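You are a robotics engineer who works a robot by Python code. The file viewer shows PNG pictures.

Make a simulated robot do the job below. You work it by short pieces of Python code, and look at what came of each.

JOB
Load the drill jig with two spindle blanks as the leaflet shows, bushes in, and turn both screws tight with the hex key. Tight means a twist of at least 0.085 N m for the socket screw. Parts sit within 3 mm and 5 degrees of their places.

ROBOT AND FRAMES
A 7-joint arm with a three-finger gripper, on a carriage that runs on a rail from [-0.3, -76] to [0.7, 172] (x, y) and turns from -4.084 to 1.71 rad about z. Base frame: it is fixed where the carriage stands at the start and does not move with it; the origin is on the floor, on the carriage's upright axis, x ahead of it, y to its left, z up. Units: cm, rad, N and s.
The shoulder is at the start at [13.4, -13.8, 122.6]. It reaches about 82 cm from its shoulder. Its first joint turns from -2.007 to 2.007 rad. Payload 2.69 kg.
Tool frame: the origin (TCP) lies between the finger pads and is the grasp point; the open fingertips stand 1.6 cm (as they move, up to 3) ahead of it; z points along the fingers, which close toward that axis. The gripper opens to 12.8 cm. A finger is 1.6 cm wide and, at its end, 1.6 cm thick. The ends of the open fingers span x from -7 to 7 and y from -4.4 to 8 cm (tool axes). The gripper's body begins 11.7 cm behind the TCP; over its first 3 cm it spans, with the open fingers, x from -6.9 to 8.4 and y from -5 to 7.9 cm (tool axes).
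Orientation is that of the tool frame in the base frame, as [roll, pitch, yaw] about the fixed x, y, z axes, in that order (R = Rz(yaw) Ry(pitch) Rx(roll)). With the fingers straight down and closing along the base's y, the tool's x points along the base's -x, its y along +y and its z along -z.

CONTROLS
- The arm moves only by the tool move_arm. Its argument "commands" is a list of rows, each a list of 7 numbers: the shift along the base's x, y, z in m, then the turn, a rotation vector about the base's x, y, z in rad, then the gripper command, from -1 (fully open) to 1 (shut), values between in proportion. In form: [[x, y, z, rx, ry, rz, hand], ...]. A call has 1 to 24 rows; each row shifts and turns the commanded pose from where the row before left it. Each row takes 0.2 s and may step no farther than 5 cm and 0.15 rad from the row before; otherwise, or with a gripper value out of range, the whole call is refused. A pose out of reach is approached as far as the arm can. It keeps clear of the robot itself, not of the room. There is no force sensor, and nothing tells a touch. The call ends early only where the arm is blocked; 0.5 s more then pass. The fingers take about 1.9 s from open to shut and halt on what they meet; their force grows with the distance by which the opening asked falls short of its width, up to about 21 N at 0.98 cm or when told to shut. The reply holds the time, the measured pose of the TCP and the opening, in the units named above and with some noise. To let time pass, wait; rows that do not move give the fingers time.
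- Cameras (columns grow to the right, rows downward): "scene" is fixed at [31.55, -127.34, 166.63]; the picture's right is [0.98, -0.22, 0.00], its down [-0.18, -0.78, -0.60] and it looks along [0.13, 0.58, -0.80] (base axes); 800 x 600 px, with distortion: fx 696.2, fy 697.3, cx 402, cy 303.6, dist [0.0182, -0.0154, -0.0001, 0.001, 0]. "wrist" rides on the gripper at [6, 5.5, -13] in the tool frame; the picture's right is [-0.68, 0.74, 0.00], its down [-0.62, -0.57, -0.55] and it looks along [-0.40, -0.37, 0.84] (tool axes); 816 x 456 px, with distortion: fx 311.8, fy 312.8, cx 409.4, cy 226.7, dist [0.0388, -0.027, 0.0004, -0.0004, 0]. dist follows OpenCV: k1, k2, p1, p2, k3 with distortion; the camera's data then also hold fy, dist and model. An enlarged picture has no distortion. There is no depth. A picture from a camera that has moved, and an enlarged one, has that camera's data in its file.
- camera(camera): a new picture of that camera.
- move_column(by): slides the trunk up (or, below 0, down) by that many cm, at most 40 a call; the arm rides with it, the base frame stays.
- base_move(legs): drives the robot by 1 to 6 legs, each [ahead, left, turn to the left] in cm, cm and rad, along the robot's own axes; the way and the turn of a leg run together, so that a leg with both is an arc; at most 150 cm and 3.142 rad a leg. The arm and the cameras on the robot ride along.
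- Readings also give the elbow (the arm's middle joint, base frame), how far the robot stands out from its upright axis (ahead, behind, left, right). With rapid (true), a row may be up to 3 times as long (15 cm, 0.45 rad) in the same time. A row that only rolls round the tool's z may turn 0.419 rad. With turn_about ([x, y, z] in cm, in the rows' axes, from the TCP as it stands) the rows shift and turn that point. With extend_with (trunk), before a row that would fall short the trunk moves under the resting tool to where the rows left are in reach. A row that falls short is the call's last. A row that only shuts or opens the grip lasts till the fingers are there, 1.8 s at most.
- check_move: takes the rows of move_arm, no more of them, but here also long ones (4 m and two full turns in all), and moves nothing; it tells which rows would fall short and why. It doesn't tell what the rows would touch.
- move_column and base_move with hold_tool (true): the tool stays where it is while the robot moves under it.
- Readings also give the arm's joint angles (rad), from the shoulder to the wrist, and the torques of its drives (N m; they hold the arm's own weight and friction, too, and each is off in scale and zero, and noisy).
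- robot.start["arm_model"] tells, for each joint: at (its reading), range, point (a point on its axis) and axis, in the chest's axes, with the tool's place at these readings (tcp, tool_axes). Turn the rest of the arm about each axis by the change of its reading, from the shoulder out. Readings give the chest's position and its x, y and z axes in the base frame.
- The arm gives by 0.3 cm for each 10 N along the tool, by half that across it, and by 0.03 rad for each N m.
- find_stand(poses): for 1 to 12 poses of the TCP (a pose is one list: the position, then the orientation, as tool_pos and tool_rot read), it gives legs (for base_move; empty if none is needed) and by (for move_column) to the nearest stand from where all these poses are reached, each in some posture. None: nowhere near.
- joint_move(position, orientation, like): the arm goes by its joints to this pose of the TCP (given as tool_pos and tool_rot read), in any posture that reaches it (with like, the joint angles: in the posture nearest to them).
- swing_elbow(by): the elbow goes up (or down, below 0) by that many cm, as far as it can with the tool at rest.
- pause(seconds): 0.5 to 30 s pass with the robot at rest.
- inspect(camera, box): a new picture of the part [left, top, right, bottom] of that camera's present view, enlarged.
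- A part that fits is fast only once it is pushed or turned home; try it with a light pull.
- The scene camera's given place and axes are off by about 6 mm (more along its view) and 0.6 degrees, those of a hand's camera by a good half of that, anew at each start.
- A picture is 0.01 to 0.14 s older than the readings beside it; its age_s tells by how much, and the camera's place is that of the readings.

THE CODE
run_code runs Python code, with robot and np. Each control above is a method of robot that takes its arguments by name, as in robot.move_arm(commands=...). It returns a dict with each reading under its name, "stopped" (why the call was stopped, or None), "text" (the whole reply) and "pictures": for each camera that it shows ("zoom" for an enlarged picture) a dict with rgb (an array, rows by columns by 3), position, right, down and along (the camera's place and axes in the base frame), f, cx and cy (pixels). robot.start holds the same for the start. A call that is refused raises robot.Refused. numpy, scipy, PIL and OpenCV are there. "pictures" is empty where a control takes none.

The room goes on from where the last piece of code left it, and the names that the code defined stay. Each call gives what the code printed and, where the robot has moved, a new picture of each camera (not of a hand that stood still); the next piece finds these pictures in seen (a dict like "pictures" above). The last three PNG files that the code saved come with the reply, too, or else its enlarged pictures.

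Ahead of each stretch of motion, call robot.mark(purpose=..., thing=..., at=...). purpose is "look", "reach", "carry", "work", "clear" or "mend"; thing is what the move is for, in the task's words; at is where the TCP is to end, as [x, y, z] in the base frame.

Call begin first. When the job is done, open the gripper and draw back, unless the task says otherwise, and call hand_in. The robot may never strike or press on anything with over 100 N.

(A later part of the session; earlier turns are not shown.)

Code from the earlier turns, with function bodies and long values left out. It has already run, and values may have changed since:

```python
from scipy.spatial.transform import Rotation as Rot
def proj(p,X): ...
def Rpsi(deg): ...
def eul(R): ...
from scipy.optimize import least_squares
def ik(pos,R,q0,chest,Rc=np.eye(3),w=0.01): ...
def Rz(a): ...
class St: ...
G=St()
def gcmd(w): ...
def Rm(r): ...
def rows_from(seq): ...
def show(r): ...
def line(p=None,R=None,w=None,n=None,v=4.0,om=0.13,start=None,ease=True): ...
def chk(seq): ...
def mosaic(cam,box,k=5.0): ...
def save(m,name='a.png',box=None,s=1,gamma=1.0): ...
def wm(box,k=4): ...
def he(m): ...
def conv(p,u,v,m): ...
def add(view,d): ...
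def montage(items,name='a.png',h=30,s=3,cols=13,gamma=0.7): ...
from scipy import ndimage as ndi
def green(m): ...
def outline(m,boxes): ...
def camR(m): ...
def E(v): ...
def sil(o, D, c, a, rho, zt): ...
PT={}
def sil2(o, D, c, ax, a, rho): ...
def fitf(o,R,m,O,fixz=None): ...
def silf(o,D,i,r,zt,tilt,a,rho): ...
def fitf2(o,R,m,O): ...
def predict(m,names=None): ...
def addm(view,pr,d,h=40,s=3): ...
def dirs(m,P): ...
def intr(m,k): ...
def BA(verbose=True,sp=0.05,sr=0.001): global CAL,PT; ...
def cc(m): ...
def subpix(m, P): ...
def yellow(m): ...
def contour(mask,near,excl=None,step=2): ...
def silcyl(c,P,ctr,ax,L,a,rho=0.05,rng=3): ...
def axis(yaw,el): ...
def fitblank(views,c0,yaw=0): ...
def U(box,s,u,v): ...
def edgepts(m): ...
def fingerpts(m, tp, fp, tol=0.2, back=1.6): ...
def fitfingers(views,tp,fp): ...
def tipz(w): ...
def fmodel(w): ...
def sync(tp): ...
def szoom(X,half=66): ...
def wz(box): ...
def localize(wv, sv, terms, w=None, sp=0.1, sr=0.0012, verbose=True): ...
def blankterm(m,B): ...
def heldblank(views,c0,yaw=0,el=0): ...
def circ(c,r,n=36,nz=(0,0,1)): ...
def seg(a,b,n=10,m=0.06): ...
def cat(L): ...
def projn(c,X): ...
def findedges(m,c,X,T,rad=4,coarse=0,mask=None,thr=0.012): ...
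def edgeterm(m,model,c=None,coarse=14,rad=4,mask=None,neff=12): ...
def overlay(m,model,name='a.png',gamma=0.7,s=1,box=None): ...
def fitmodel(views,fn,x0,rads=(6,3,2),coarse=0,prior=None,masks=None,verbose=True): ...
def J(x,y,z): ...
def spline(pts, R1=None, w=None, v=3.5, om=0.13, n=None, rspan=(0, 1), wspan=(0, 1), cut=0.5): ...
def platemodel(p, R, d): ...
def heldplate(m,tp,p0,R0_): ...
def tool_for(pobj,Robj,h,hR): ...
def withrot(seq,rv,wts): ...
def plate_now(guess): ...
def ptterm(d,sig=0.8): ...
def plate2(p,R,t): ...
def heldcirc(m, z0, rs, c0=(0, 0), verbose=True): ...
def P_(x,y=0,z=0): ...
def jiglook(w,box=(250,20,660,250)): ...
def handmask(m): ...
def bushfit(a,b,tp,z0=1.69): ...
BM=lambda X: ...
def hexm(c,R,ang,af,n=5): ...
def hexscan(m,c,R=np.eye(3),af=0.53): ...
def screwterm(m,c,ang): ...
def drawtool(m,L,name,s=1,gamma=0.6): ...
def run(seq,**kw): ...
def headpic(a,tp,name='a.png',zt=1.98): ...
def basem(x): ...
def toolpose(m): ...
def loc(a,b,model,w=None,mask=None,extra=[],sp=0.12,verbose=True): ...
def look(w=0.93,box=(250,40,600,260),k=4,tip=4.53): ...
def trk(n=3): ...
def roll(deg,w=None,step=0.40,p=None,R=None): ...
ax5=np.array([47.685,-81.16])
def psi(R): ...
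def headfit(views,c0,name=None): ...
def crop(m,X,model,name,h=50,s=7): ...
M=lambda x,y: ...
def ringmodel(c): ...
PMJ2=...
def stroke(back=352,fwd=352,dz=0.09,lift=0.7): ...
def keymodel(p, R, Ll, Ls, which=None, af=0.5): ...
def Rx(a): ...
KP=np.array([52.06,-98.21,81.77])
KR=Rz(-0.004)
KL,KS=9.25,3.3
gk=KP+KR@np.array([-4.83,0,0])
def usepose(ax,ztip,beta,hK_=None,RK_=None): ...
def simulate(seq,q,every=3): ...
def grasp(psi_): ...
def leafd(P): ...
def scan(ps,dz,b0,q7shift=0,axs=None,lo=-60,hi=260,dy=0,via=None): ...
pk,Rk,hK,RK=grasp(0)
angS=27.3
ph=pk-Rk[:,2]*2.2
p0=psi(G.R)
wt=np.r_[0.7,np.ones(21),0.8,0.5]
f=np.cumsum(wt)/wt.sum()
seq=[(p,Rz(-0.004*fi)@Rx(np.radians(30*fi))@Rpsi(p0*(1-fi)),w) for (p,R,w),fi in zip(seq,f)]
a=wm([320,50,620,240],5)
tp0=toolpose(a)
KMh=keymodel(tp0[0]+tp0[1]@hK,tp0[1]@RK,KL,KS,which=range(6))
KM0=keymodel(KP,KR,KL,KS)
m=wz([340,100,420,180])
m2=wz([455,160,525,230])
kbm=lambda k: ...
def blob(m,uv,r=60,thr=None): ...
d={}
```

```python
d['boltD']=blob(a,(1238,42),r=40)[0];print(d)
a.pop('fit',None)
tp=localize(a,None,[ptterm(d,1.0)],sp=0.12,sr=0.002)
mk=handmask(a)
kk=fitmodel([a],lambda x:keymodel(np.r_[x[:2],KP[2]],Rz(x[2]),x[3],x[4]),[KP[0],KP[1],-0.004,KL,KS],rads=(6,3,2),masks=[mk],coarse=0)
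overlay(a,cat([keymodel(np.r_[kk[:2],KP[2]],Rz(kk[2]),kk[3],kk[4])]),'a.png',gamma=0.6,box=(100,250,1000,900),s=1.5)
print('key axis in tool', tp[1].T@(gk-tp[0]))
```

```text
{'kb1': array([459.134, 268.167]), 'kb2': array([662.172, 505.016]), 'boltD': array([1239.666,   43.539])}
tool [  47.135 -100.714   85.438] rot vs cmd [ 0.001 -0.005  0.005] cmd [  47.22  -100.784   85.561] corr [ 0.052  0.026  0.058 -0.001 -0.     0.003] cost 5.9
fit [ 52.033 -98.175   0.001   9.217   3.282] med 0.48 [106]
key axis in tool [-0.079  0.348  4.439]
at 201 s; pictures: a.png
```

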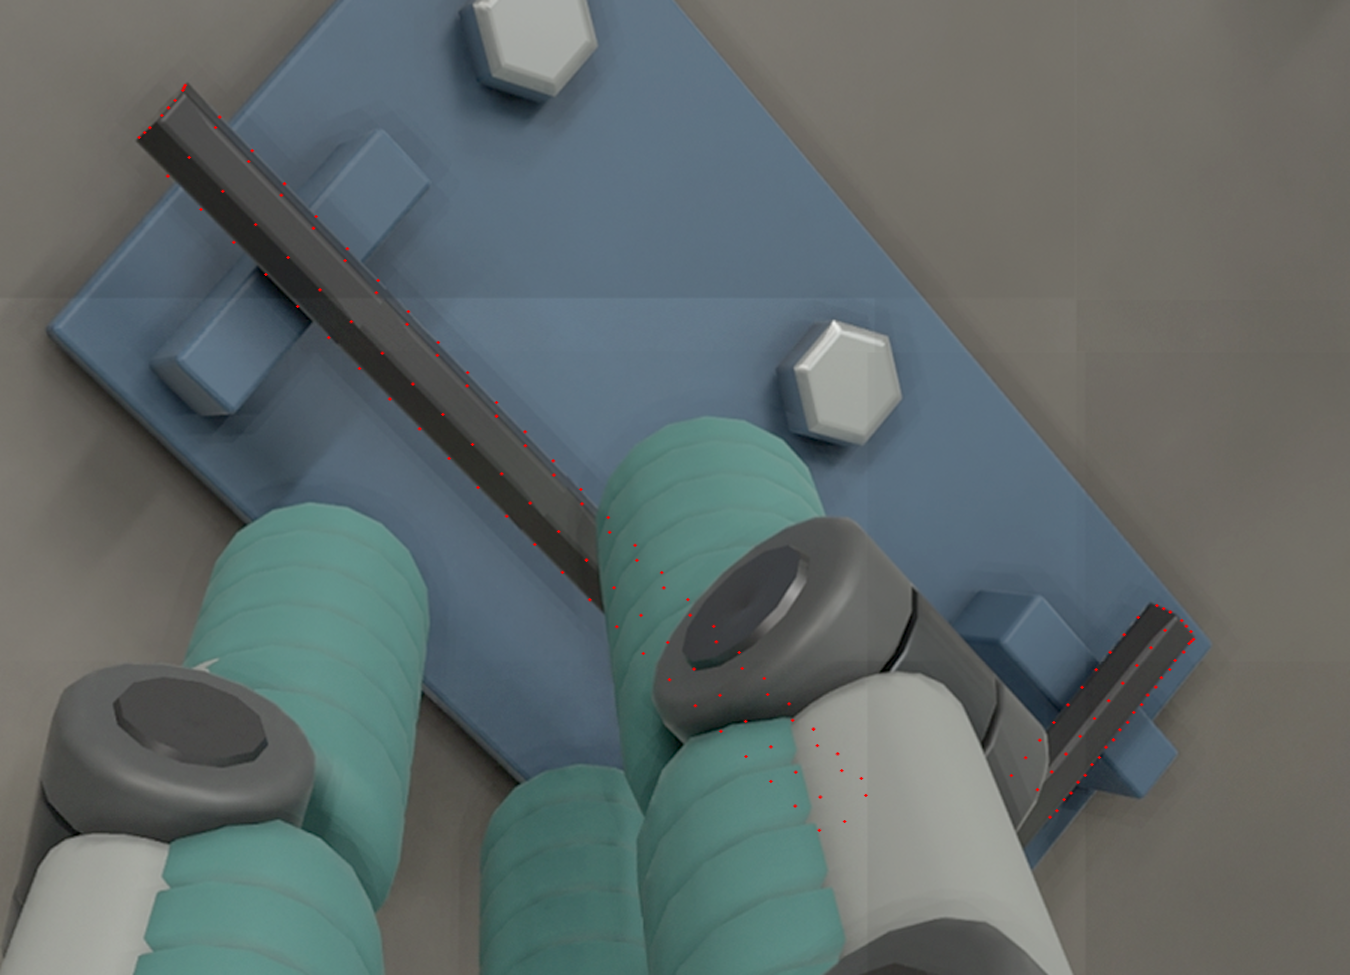

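```python
tgt=G.p+G.R[:,2]*2.09+[0.07,0,0]
r=run(line(G.p+(tgt-G.p)*0.7,n=1)+[(tgt,G.R,1.7),(tgt,G.R,1.7),(tgt,G.R,0.0)])
a=wm([320,50,620,240],5);WG=a
d={k:blob(a,proj(cc(a),PT[k]))[0] for k in ('kb1','kb2')};print(d)
tp=localize(a,None,[ptterm(d,1.0)],sp=0.12,sr=0.002)
overlay(a,keymodel(KP,KR,KL,KS),'a.png',gamma=0.6)
print('key axis in tool', tp[1].T@(gk-tp[0]))
```

```text
t 202.5 pos [ 47.21 -99.68  83.78] cmd [ 47.294 -99.739  83.751] drot [-0.    -0.003 -0.004] w 1.21 stopped None
  q [ 0.513  0.318  1.     1.602  0.11   1.154 -1.457] tau [ -0.38  -0.9  -15.3   -1.94   0.53   1.08  -0.02] elbow [36.83, -102.7, 126.05] chest [-0.34, -75.62, 113.58]
{'kb1': array([449.897, 308.681]), 'kb2': array([681.07 , 569.116])}
tool [ 47.227 -99.573  83.547] rot vs cmd [-0.    -0.003 -0.003] cmd [ 47.294 -99.739  83.751] corr [ 0.04   0.248 -0.185 -0.    -0.     0.001] cost 3.3
key axis in tool [0.011 0.309 2.23 ]
at 203 s; pictures: scene, wrist, a.png
```

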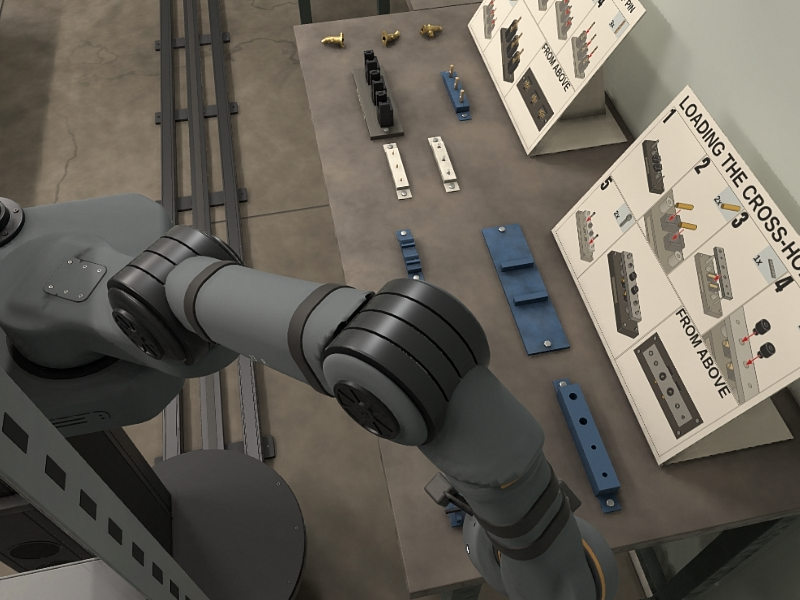

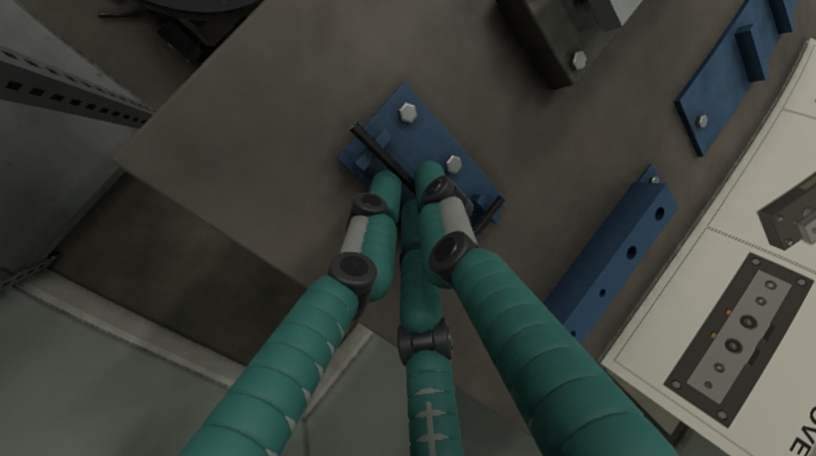

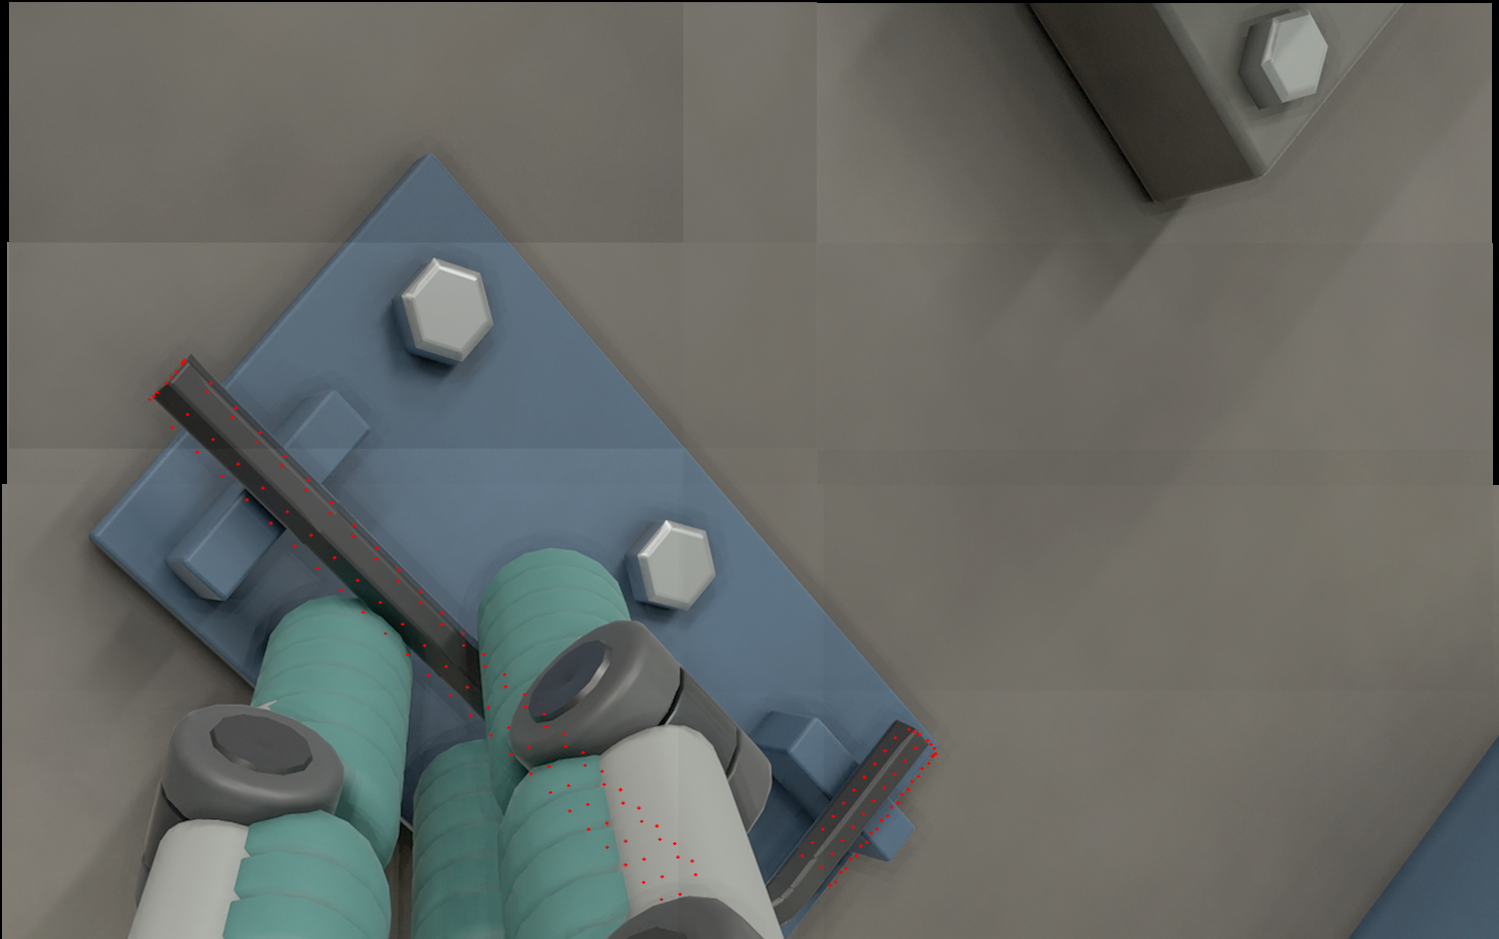

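```python
def keyfit(views,tps,h,hR,prior=(0.2,0.1,0.2,0.05,0.02,0.02),rads=(8,4,2.5),masks=None,Ll=None,Ls=None,verbose=True):
    # key pose in the tool frame; only edges that face each camera
    x=np.zeros(6);Ll=KL if Ll is None else Ll;Ls=KS if Ls is None else Ls
    def pose(x,tp):
        R=E(x[3:])@hR;c=h+hR@[-4.83,0,0];hh=c+x[:3]-R@[-4.83,0,0];return (tp[0]+tp[1]@hh,tp[1]@R),(hh,R)
    for j,rad in enumerate(rads):
        V=[]
        for i,(m,tp) in enumerate(zip(views,tps)):
            c=cc(m);(p,R),_=pose(x,tp);XL,TL=keyedges(R.T@(c['position']-p),Ll,Ls)
            ok,P,N=findedges(m,c,p+XL@R.T,TL@R.T,rad*(1 if np.linalg.norm(c['position']-p)<40 else 0.6),0,masks[i] if masks else None);V.append((c,tp,XL[ok],P[ok],N[ok]));m['_k']=P[ok]
        def f(x):
            r=[x/np.array(prior)]
            for c,tp,XL,P,N in V:
                (p,R),_=pose(x,tp);r.append(np.sum((projn(c,p+XL@R.T)-P)*N,1)/1.5)
            return np.concatenate(r)
        s_=least_squares(f,x,loss='cauchy',f_scale=0.6,x_scale='jac');x=s_.x
    hh,R=pose(x,tps[0])[1]
    if verbose: print('key',x.round(3),'med',np.median(np.abs(s_.fun[6:])).round(2),[len(v[2]) for v in V],'tip',(hh+R@[0,Ls,0]).round(3))
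    return hh,R
def keyedges(o,Ll,Ls,af=0.5):
    rc=af/np.sqrt(3);hx=[(rc*np.cos(k*np.pi/3),rc*np.sin(k*np.pi/3)) for k in range(7)];nf=[(np.cos((k+.5)*np.pi/3),np.sin((k+.5)*np.pi/3)) for k in range(6)];out=[]
    vl=[nf[k][0]*o[1]+nf[k][1]*o[2]>0.25 for k in range(6)];vs=[nf[k][0]*o[0]+nf[k][1]*o[2]>0.25 for k in range(6)]
    for k in range(6):
        u,z=hx[k];u2,z2=hx[k+1]
        if vl[k]!=vl[k-1]: out.append(seg((-Ll,u*0.98,z*0.98),(-1.1,u*0.98,z*0.98),30,0.04))
        if vs[k]!=vs[k-1]: out.append(seg((u*0.98,Ls,z*0.98),(u*0.98,1.1,z*0.98),20,0.08))
        if vl[k]!=(o[0]<-Ll): out.append(seg((-Ll,u,z),(-Ll,u2,z2),4,0.25))
        if vs[k]!=(o[1]>Ls): out.append(seg((u,Ls,z),(u2,Ls,z2),4,0.25))
    return cat(out)
def keyworld(tp,h,hR,m=None):
    p,R=tp[0]+tp[1]@h,tp[1]@hR;XL,TL=keyedges(R.T@(cc(m)['position']-p),KL,KS);return p+XL@R.T,TL@R.T
h0=np.array([-4.83,0.35,2.3]);mk=handmask(WG)
h1,R1_=keyfit([WG],[WG['tfit']],h0,RK,masks=[mk],prior=(0.2,0.02,0.08,0.01,0.01,0.005))
overlay(WG,keyworld(WG['tfit'],h1,R1_,WG),'a.png',gamma=0.6,box=(100,300,1000,930),s=1.5)
print(h1)
pu,Ru=usepose(ax5,86.6,np.radians(180+angS),h1,R1_);print(pu)
n=22
seq=spline([G.p+[0,0.3,7.5],pu+[0,-1,3.2],pu],Ru,0.0,n=n,rspan=(0.1,0.93))
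seq=[(p,R,0.0) for p,R,w in seq]
for p,R,w in seq:
    print(p.round(1),'tip',(p+R@(h1+R1_@[0,KS,0])).round(1),'end',(p+R@(h1+R1_@[-KL,0,0])).round(1),'cams',(p+R@[6,5.5,-13]).round(0),(p+R@[-6,5.5,-13]).round(0))
print(np.max(np.linalg.norm(np.array(rows_from(seq))[:,3:6],axis=1)));chk(seq)
simulate(seq,np.array(G.last['joint angles']),every=2)
```

```text
key [-0.024 -0.011  0.027  0.045  0.005 -0.   ] med 0.38 [62] tip [-4.844  3.121  4.13 ]
[-4.854  0.34   2.353]
[ 42.545 -81.811  91.439]
[ 47.3 -99.7  84.6] tip [ 52.2 -95.   82.6] end [ 42.9 -98.2  82.8] cams [  41. -101.   99.] [  53. -101.   99.]
[ 47.3 -99.7  85.5] tip [ 52.2 -94.9  83.4] end [ 42.9 -98.2  83.6] cams [  41. -101.   99.] [  53. -101.   99.]
[ 47.3 -99.6  86.4] tip [ 52.2 -94.9  84.4] end [ 42.9 -98.2  84.5] cams [  41. -101.  100.] [  53. -101.  100.]
[ 47.3 -99.5  87.4] tip [ 52.1 -94.8  85.1] end [ 42.9 -98.2  85.4] cams [  41. -100.  101.] [  53. -100.  102.]
[ 47.2 -99.2  88.4] tip [ 52.  -94.6  85.9] end [ 42.8 -98.2  86.3] cams [ 41. -99. 102.] [ 53. -99. 103.]
[ 47.1 -98.7  89.5] tip [ 51.8 -94.2  86.7] end [ 42.7 -98.   87.2] cams [ 40. -98. 103.] [ 52. -97. 104.]
[ 46.9 -98.   90.5] tip [ 51.6 -93.6  87.4] end [ 42.6 -97.5  88. ] cams [ 40. -96. 104.] [ 52. -95. 105.]
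[ 46.6 -96.9  91.3] tip [ 51.2 -92.8  88. ] end [ 42.3 -96.8  88.8] cams [ 39. -94. 104.] [ 51. -92. 105.]
[ 46.2 -95.6  91.9] tip [ 50.8 -91.7  88.3] end [ 42.  -95.9  89.3] cams [ 38. -91. 104.] [ 50. -90. 105.]
[ 45.8 -94.2  92.3] tip [ 50.4 -90.6  88.4] end [ 41.7 -94.9  89.6] cams [ 37. -89. 104.] [ 49. -87. 105.]
[ 45.4 -92.8  92.6] tip [ 50.  -89.4  88.4] end [ 41.4 -93.8  89.9] cams [ 37. -86. 104.] [ 48. -84. 105.]
[ 45.  -91.3  92.9] tip [ 49.6 -88.3  88.5] end [ 41.1 -92.8  90.2] cams [ 36. -84. 103.] [ 47. -81. 104.]
[ 44.6 -89.9  93.2] tip [ 49.3 -87.2  88.6] end [ 40.8 -91.7  90.6] cams [ 35. -82. 102.] [ 46. -78. 103.]
[ 44.2 -88.5  93.5] tip [ 48.9 -86.2  88.8] end [ 40.5 -90.7  91. ] cams [ 34. -80. 101.] [ 45. -76. 102.]
[ 43.8 -87.2  93.7] tip [ 48.6 -85.2  88.9] end [ 40.2 -89.7  91.4] cams [ 33. -78. 101.] [ 44. -74. 101.]
[ 43.4 -86.   94. ] tip [ 48.3 -84.3  89.1] end [ 40.  -88.8  91.8] cams [ 33. -77. 100.] [ 44. -72. 100.]
[ 43.1 -84.8  94.2] tip [ 48.1 -83.5  89.3] end [ 39.8 -87.9  92.2] cams [ 32. -75.  99.] [ 43. -70. 100.]
[ 42.8 -83.8  94.2] tip [ 47.9 -82.7  89.3] end [ 39.6 -87.1  92.3] cams [ 31. -74.  98.] [ 42. -69.  98.]
[ 42.7 -82.9  93.8] tip [ 47.7 -82.1  88.9] end [ 39.5 -86.4  92.1] cams [ 31. -73.  97.] [ 42. -68.  97.]
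[ 42.6 -82.4  93. ] tip [ 47.7 -81.7  88.2] end [ 39.5 -86.   91.5] cams [ 31. -73.  95.] [ 41. -67.  95.]
[ 42.5 -82.1  92.2] tip [ 47.7 -81.4  87.4] end [ 39.5 -85.7  90.7] cams [ 31. -73.  95.] [ 41. -67.  95.]
[ 42.5 -81.8  91.4] tip [ 47.7 -81.2  86.6] end [ 39.5 -85.4  89.9] cams [ 31. -72.  94.] [ 41. -67.  94.]
0.11252266933211004
every row is in reach
[ 47.3 -99.7  85.5] [ 0.51  0.31  0.95  1.61  0.08  1.19 -1.45] 0.0 wrist [  47. -114.  110.] elbow [  37. -102.  127.]
[ 47.3 -99.5  87.4] [ 0.48  0.33  0.85  1.7   0.08  1.13 -1.42] 0.0 wrist [  47. -112.  113.] elbow [  36. -100.  130.]
[ 47.1 -98.7  89.5] [ 0.39  0.38  0.67  1.89  0.09  0.93 -1.34] 0.0 wrist [  46. -107.  116.] elbow [ 35. -96. 134.]
[ 46.6 -96.9  91.3] [ 0.26  0.45  0.49  2.12  0.07  0.67 -1.21] 0.0 wrist [  45. -100.  119.] elbow [ 33. -90. 137.]
[ 45.8 -94.2  92.3] [ 0.05  0.58  0.34  2.35 -0.09  0.36 -0.9 ] 0.0 wrist [ 43. -92. 120.] elbow [ 32. -84. 139.]
[ 45.  -91.3  92.9] [-0.63  1.29  0.39  2.3  -0.75  0.21 -0.29] 0.0 wrist [ 40. -83. 119.] elbow [ 30. -75. 139.]
[ 44.2 -88.5  93.5] [-1.45  1.93  0.58  2.01 -1.38  0.36  0.32] 0.0 wrist [ 38. -76. 118.] elbow [ 24. -69. 136.]
[ 43.4 -86.   94. ] [-1.89  2.13  0.68  1.95 -1.75  0.6   0.68] 0.0 wrist [ 35. -69. 115.] elbow [ 21. -66. 134.]
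[ 42.8 -83.8  94.2] [-1.95  2.06  0.73  2.05 -2.04  0.85  0.93] 0.0 wrist [ 33. -65. 112.] elbow [ 22. -63. 133.]
[ 42.6 -82.4  93. ] [-1.95  1.97  0.84  2.1  -2.22  1.07  1.06] 0.0 wrist [ 32. -61. 108.] elbow [ 23. -61. 130.]
[ 42.5 -81.8  91.4] [-1.95  1.95  0.89  2.09 -2.24  1.09  1.1 ] 0.0 wrist [ 32. -61. 107.] elbow [ 24. -61. 129.]
at 203 s; pictures: scene, wrist, a.png
```

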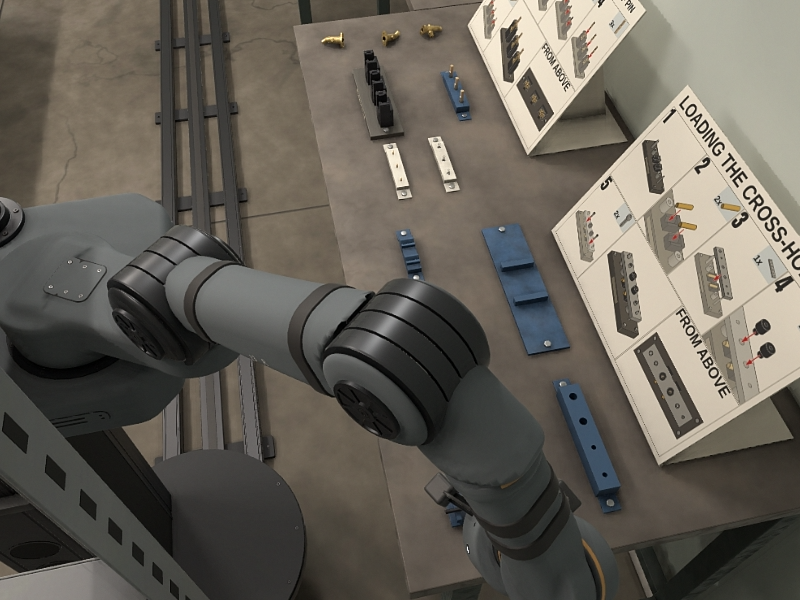

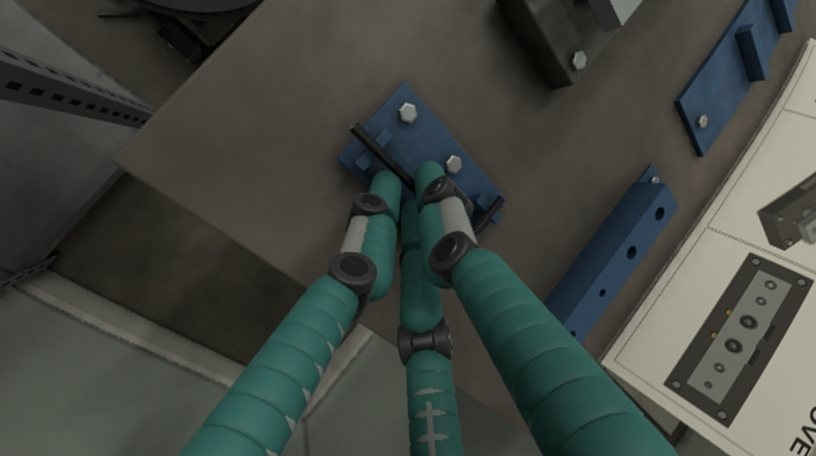

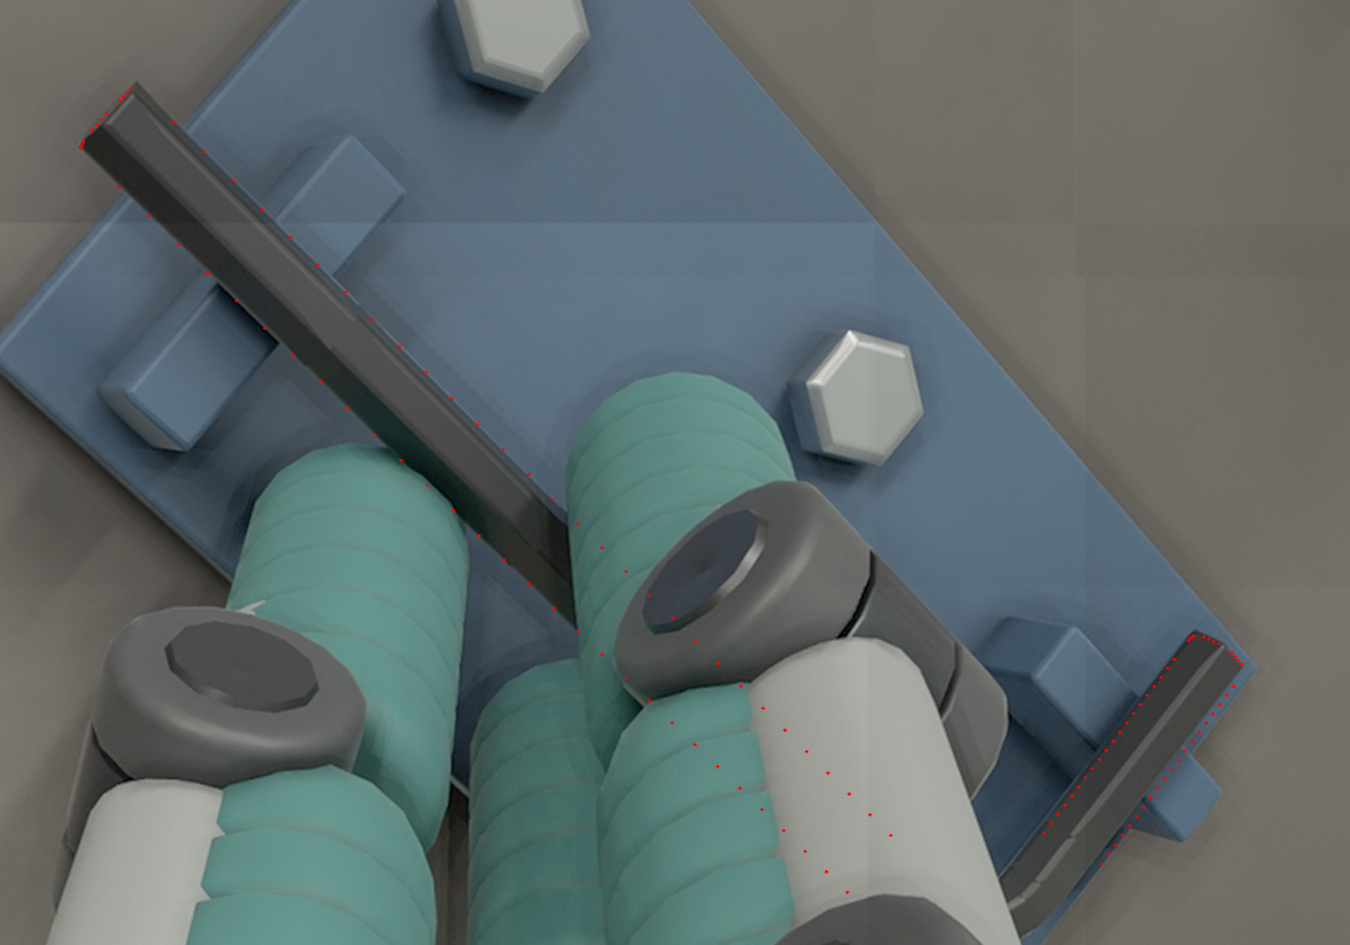

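```python
def keypath(tips,h,hR,Rend,n,span1,span2,yaw):
    # the key's tip follows a rounded polyline; first the key is tipped over, then swung about the upright
    ht=h+hR@[0,KS,0];t0=G.p+G.R@ht;sv=G.p.copy();G.p=t0
    try: sq=spline(tips,None,0.0,n=n)
    finally: G.p=sv
    rv=Rot.from_matrix(Rz(-yaw)@Rend@G.R.T).as_rotvec();t=np.arange(1,n+1)/n
    sm=lambda sp:(lambda u:u-0.5*np.sin(2*np.pi*u)/(2*np.pi))(np.clip((t-sp[0])/(sp[1]-sp[0]),0,1))
    out=[]
    for (p,_,_),a1,a2 in zip(sq,sm(span1),sm(span2)):
        R=Rz(yaw*a2)@E(rv*a1)@G.R;out.append((p-R@ht,R,0.0))
    return out
t0=G.p+G.R@(h1+R1_@[0,KS,0])
seq=keypath([t0+[0,0,6.5],np.r_[ax5[:2],88.6]+[0.2,-0.8,0],np.r_[ax5[:2],86.6]],h1,R1_,Ru,24,(0.08,0.85),(0.62,1.0),np.radians(angS))
for p,R,w in seq[1::2]:
    print(p.round(1),'tip',(p+R@(h1+R1_@[0,KS,0])).round(1),'end',(p+R@(h1+R1_@[-KL,0,0])).round(1),'cams',(p+R@[6,5.5,-13]).round(0),(p+R@[-6,5.5,-13]).round(0))
print(np.max(np.linalg.norm(np.array(rows_from(seq))[:,3:6],axis=1)));chk(seq)
simulate(seq,np.array(G.last['joint angles']),every=2)
```

```text
[ 47.3 -99.7  85. ] tip [ 52.2 -95.   82.9] end [ 42.9 -98.3  83.1] cams [  41. -101.   99.] [  53. -101.   99.]
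[ 47.3 -99.5  86.7] tip [ 52.1 -95.   84.3] end [ 42.9 -98.2  84.8] cams [  41. -100.  101.] [  53. -100.  101.]
[ 47.2 -98.9  88.8] tip [ 52.1 -94.7  85.8] end [ 42.8 -97.8  86.7] cams [ 41. -98. 103.] [ 53. -98. 103.]
[ 46.9 -97.3  91. ] tip [ 51.7 -93.7  87.3] end [ 42.5 -96.7  88.8] cams [ 41. -94. 105.] [ 53. -94. 105.]
[ 46.3 -94.7  92.6] tip [ 51.2 -92.   88.2] end [ 41.9 -94.6  90.3] cams [ 40. -88. 105.] [ 52. -88. 105.]
[ 45.6 -91.5  93.3] tip [ 50.5 -89.9  88.4] end [ 41.2 -91.9  91. ] cams [ 40. -82. 104.] [ 52. -82. 104.]
[ 44.9 -88.2  93.6] tip [ 49.8 -87.8  88.4] end [ 40.6 -89.2  91.4] cams [ 39. -77. 101.] [ 51. -77. 102.]
[ 44.3 -85.5  93.6] tip [ 49.2 -85.9  88.5] end [ 40.  -87.   91.7] cams [ 38. -73.  99.] [ 50. -72.  99.]
[ 43.6 -83.6  93.5] tip [ 48.6 -84.2  88.5] end [ 39.5 -85.7  91.8] cams [ 36. -71.  97.] [ 48. -69.  97.]
[ 43.  -82.4  93.3] tip [ 48.1 -82.7  88.5] end [ 39.3 -85.3  91.8] cams [ 33. -71.  96.] [ 45. -67.  96.]
[ 42.6 -82.   92.5] tip [ 47.8 -81.7  87.7] end [ 39.3 -85.3  91. ] cams [ 32. -72.  95.] [ 43. -67.  95.]
[ 42.5 -81.8  91.4] tip [ 47.7 -81.2  86.6] end [ 39.5 -85.4  89.9] cams [ 31. -72.  94.] [ 41. -67.  94.]
0.12338406336181
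every row is in reach
[ 47.3 -99.7  85. ] [ 0.51  0.31  0.97  1.61  0.09  1.18 -1.45] 0.0 wrist [  47. -114.  109.] elbow [  37. -102.  127.]
[ 47.3 -99.5  86.7] [ 0.46  0.34  0.85  1.71  0.08  1.09 -1.37] 0.0 wrist [  47. -111.  112.] elbow [  36. -100.  130.]
[ 47.2 -98.9  88.8] [ 0.39  0.38  0.71  1.85  0.05  0.96 -1.25] 0.0 wrist [  47. -107.  116.] elbow [ 36. -96. 133.]
[ 46.9 -97.3  91. ] [ 0.26  0.43  0.54  2.02 -0.04  0.77 -1.02] 0.0 wrist [  47. -101.  119.] elbow [ 35. -91. 136.]
[ 46.3 -94.7  92.6] [ 0.03  0.53  0.4   2.2  -0.32  0.57 -0.56] 0.0 wrist [ 46. -92. 120.] elbow [ 34. -84. 139.]
[ 45.6 -91.5  93.3] [-0.34  0.78  0.38  2.29 -0.93  0.51  0.17] 0.0 wrist [ 46. -82. 120.] elbow [ 33. -76. 139.]
[ 44.9 -88.2  93.6] [-0.66  0.91  0.47  2.31 -1.44  0.68  0.73] 0.0 wrist [ 45. -73. 117.] elbow [ 34. -70. 138.]
[ 44.3 -85.5  93.6] [-0.83  0.91  0.58  2.33 -1.67  0.89  1.  ] 0.0 wrist [ 44. -66. 114.] elbow [ 35. -66. 136.]
[ 43.6 -83.6  93.5] [-0.96  0.92  0.66  2.39 -1.88  1.04  1.19] 0.0 wrist [ 41. -62. 111.] elbow [ 35. -62. 134.]
[ 43.  -82.4  93.3] [-1.06  0.97  0.74  2.5  -2.16  1.19  1.37] 0.0 wrist [ 36. -60. 109.] elbow [ 35. -60. 132.]
[ 42.6 -82.   92.5] [-1.17  1.13  0.8   2.57 -2.42  1.29  1.45] 0.0 wrist [ 33. -60. 108.] elbow [ 35. -60. 131.]
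[ 42.5 -81.8  91.4] [-1.25  1.26  0.85  2.57 -2.57  1.36  1.46] 0.0 wrist [ 32. -61. 107.] elbow [ 35. -61. 130.]
at 203 s; pictures: scene, wrist
```

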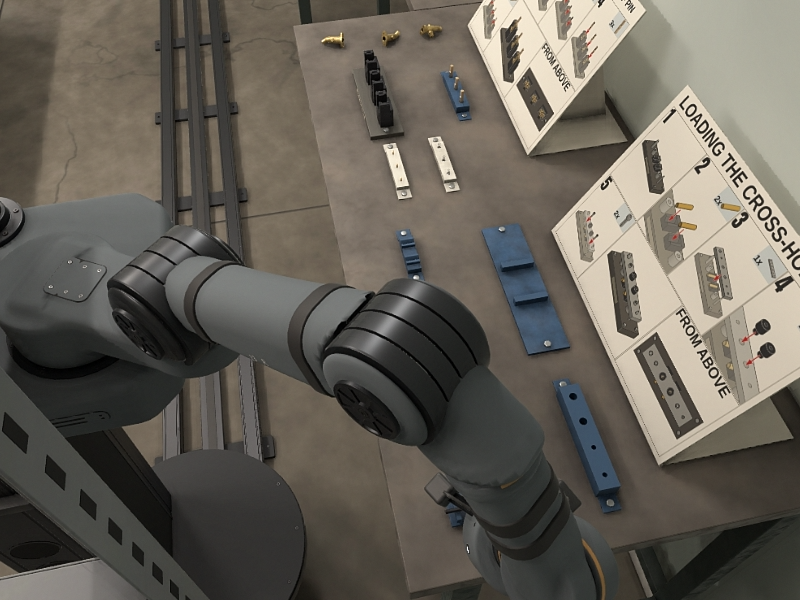

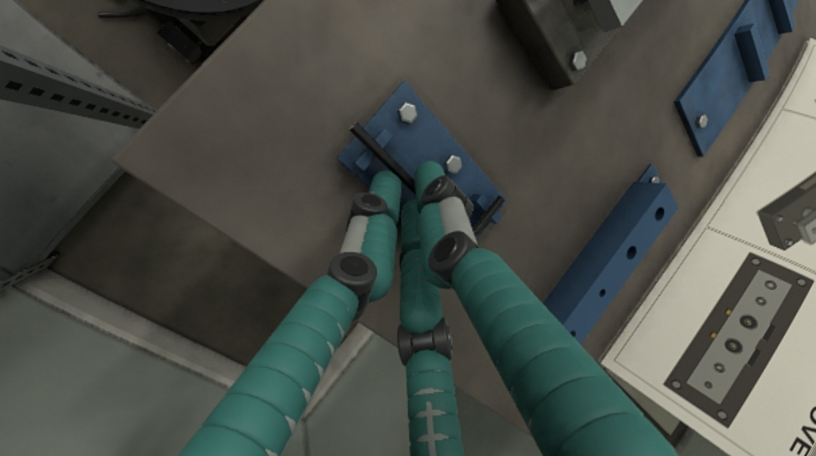

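```python
PICK=(G.p.copy(),G.R.copy())
seq=keypath([t0+[0,0,6.5],np.r_[ax5[:2],88.5]+[0.2,-0.8,0],np.r_[ax5[:2],86.25]],h1,R1_,Ru,24,(0.08,0.85),(0.62,1.0),np.radians(angS))
robot.mark(purpose='carry',thing='hex key',at=[float(v) for v in seq[-1][0]])
r=run(seq)
a=wm([330,90,620,330],5);hS=np.r_[ax5[:2],85.25];b=szoom(hS+[-2.5,-1,1.5],half=66)
save(a,'a.png',gamma=0.6);save(b,'b.png',gamma=0.6,s=1.5)
```

```text
t 207.9 pos [ 42.6  -81.65  90.96] cmd [ 42.545 -81.811  91.089] drot [ 0.002 -0.     0.001] w 1.21 stopped None
  q [-1.395  1.419  0.789  2.492 -2.503  1.264  1.363] tau [  0.31  -1.21 -11.54  -0.66   0.54   1.64   0.11] elbow [31.37, -60.64, 129.43] chest [-0.3, -75.77, 111.89]
at 208 s; pictures: scene, wrist, a.png, b.png
```

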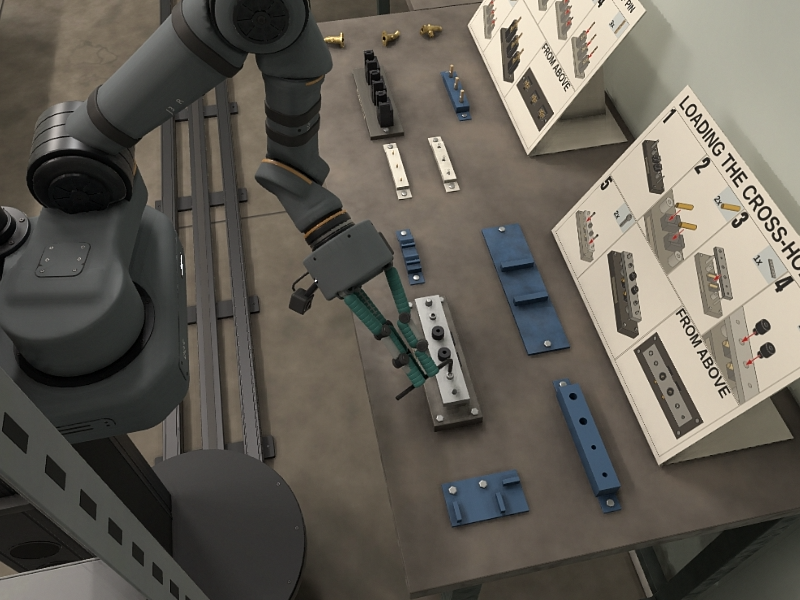

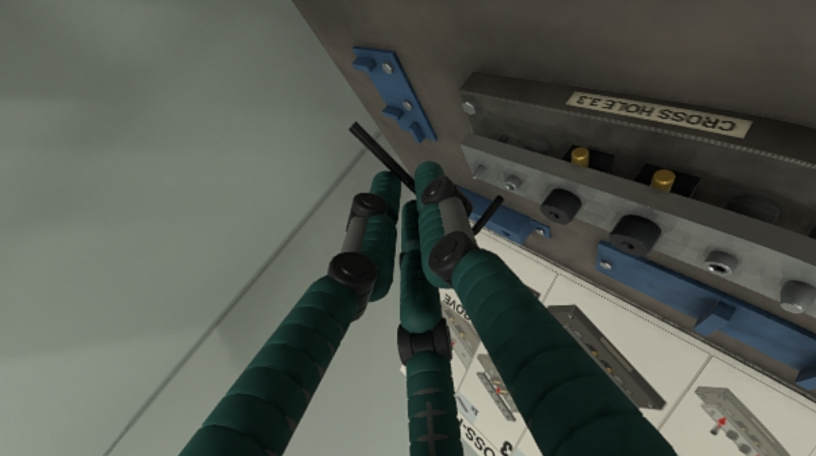

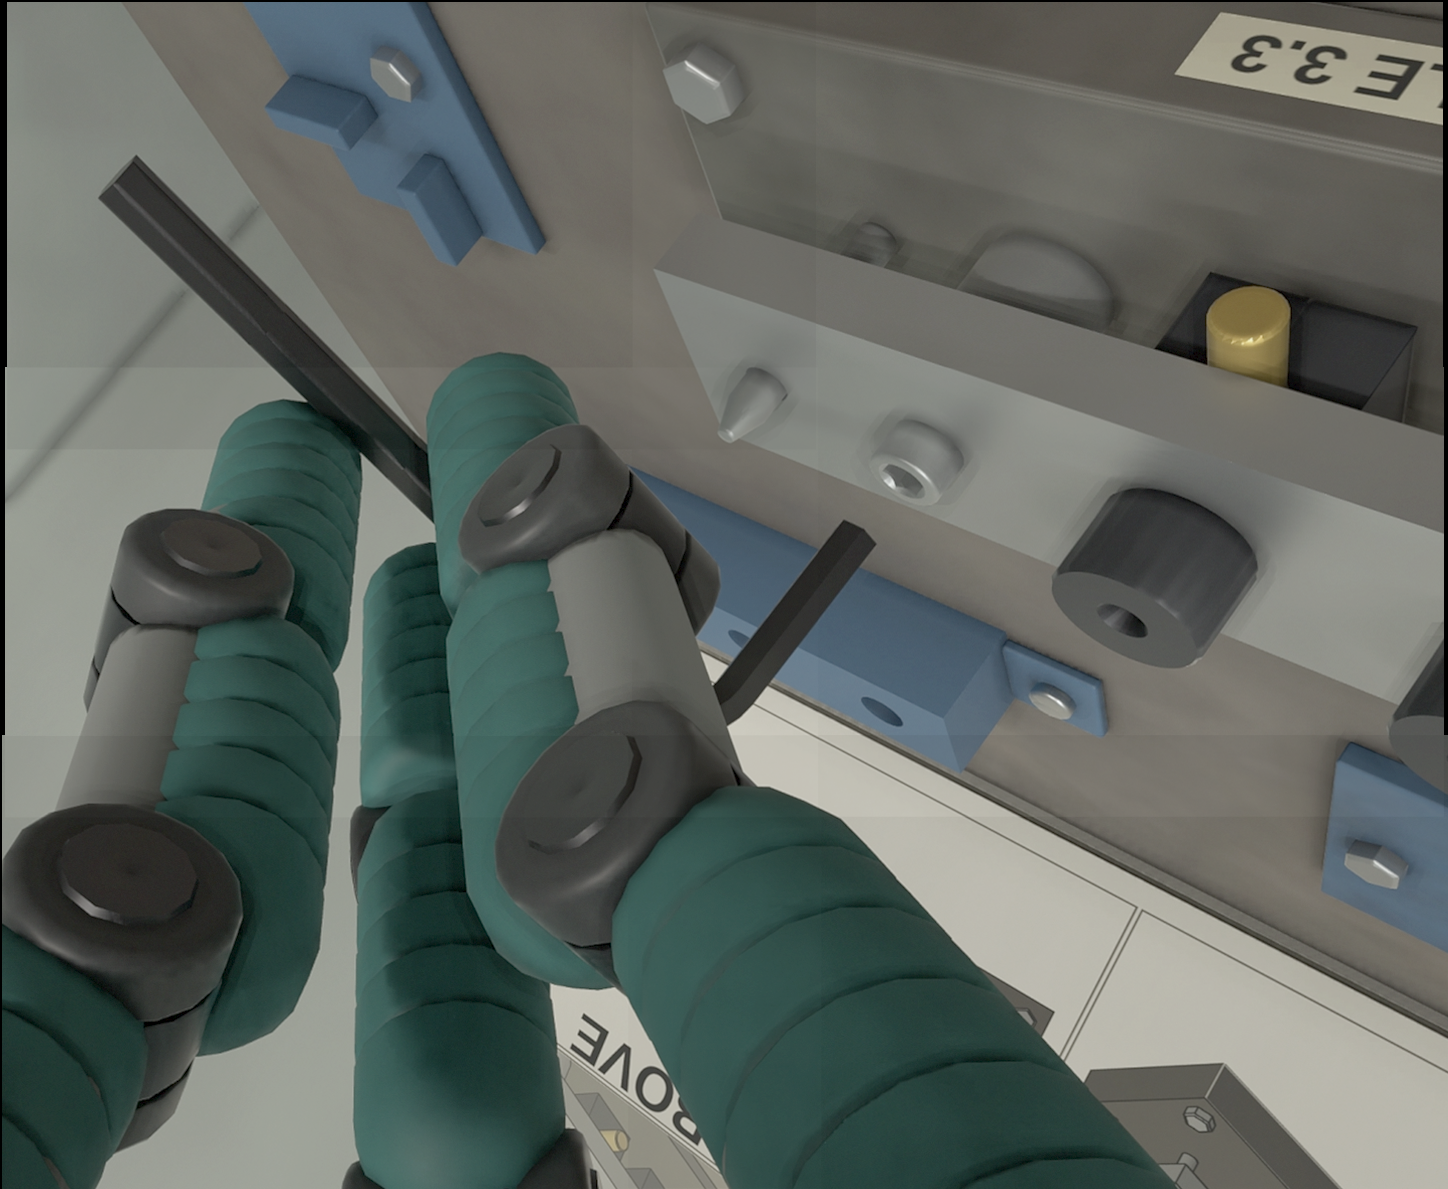

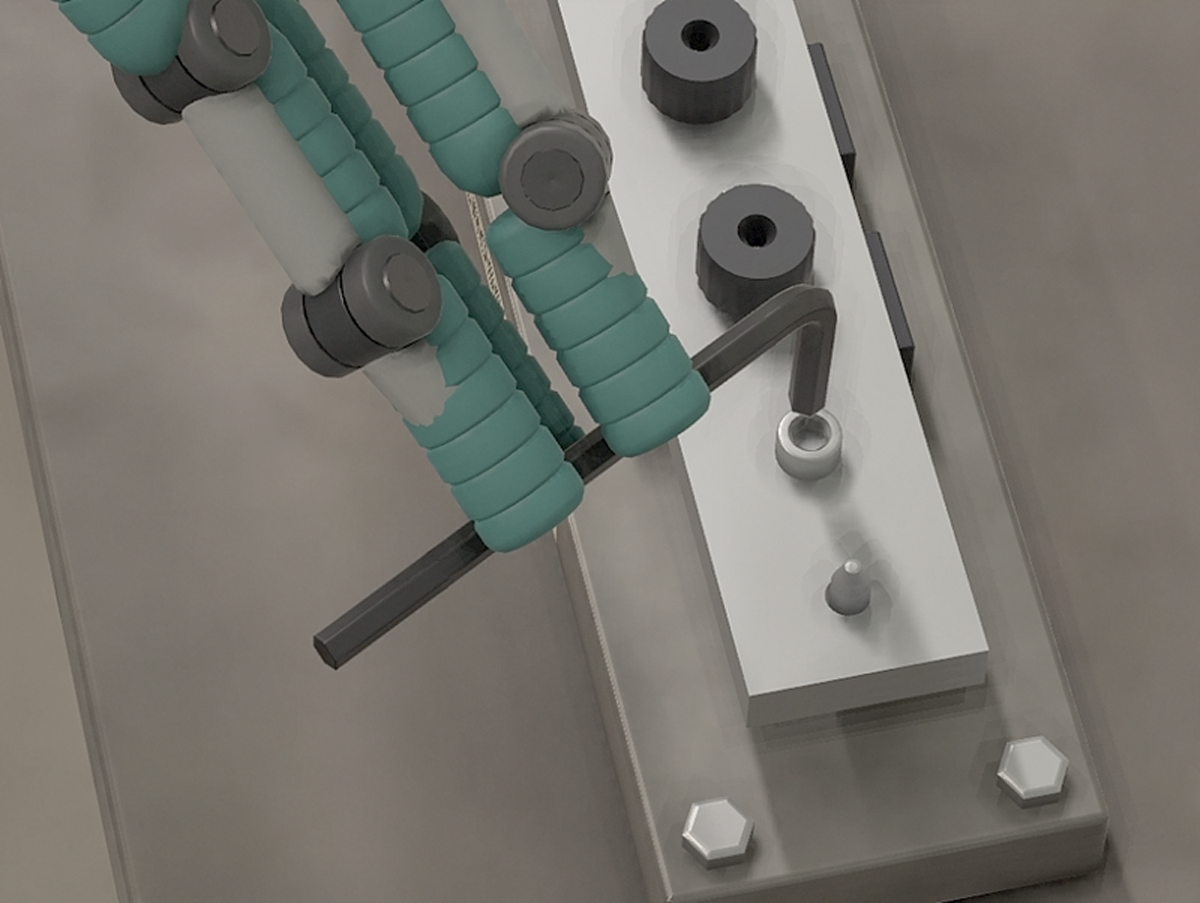

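```python
def headmodel(c,o):
    # socket ring, and the head's two upright outline edges as seen from o
    d=o-c;a0=np.arctan2(d[1],d[0]);out=[circ(c,0.324)]
    for s_ in (1,-1):
        u=np.array([np.cos(a0+s_*np.pi/2),np.sin(a0+s_*np.pi/2),0])*0.5;out.append(seg(c+u-[0,0,0.12],c+u-[0,0,0.52],6,0.05))
    return cat(out)
def pin(m,c,mask=None,coarse=6):
    # shift the picture's centre so that the screw head falls on its nominal place
    cm=cc(m);M=headmodel(c,cm['position']);sh=np.zeros(2)
    for j,rad in enumerate((4,2.5,2)):
        c2=dict(cm,cx=cm['cx']+sh[0],cy=cm['cy']+sh[1]);ok,P,N=findedges(m,c2,*M,rad,coarse if j==0 else 0,mask)
        Q=projn(cm,M[0][ok]);s_=least_squares(lambda x:np.sum((Q+x-P[ok])*N[ok],1),sh,loss='cauchy',f_scale=0.5);sh=s_.x
    print('  head shift px',sh.round(2),'n',ok.sum(),'med',np.median(np.abs(s_.fun)).round(2));return sh
def shifted(m,sh,k=1):
    c=dict(cc(m));c['cx']+=sh[0]*k;c['cy']+=sh[1]*k
    return c
def keyshots(hd):
    a=wm([330,90,760,330],4);b=szoom(hd+[-2.5,-1,1.5],half=66)
    t1=wz([440,160,576,236]);t2=wz([320,112,456,188]);return a,b,t1,t2
hS=np.r_[ax5[:2],85.23]
a,b,t1,t2=keyshots(hS);KSH=(a,b,t1,t2)
tp=loc(a,None,PMJ2,w=1.21)
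for t in (t1,t2): t['fit']=a['fit']
overlay(a,PMJ2,'a.png')
shw=pin(t1,hS);shs=pin(b,hS)
T1,T2,B=shifted(t1,shw),shifted(t2,shw),shifted(b,shs)
crop(T1,hS+[0,0,0.5],cat([headmodel(hS,T1['position']),keyworld(tp,h1,R1_,T1)]),'b.png',h=110,s=4)
crop(B,hS+[0,0,0.5],cat([headmodel(hS,B['position']),keyworld(tp,h1,R1_,B)]),'c.png',h=60,s=7)
```

```text
tool [ 42.542 -81.811  91.006] rot vs cmd [0.001 0.002 0.001] cmd [ 42.545 -81.811  91.089] corr [ 0.152 -0.005  0.043  0.001  0.    -0.   ] cost 11.1
  head shift px [-0.77 -2.57] n 40 med 0.05
  head shift px [-0.42  0.07] n 46 med 0.21
at 208 s; pictures: a.png, b.png, c.png
```

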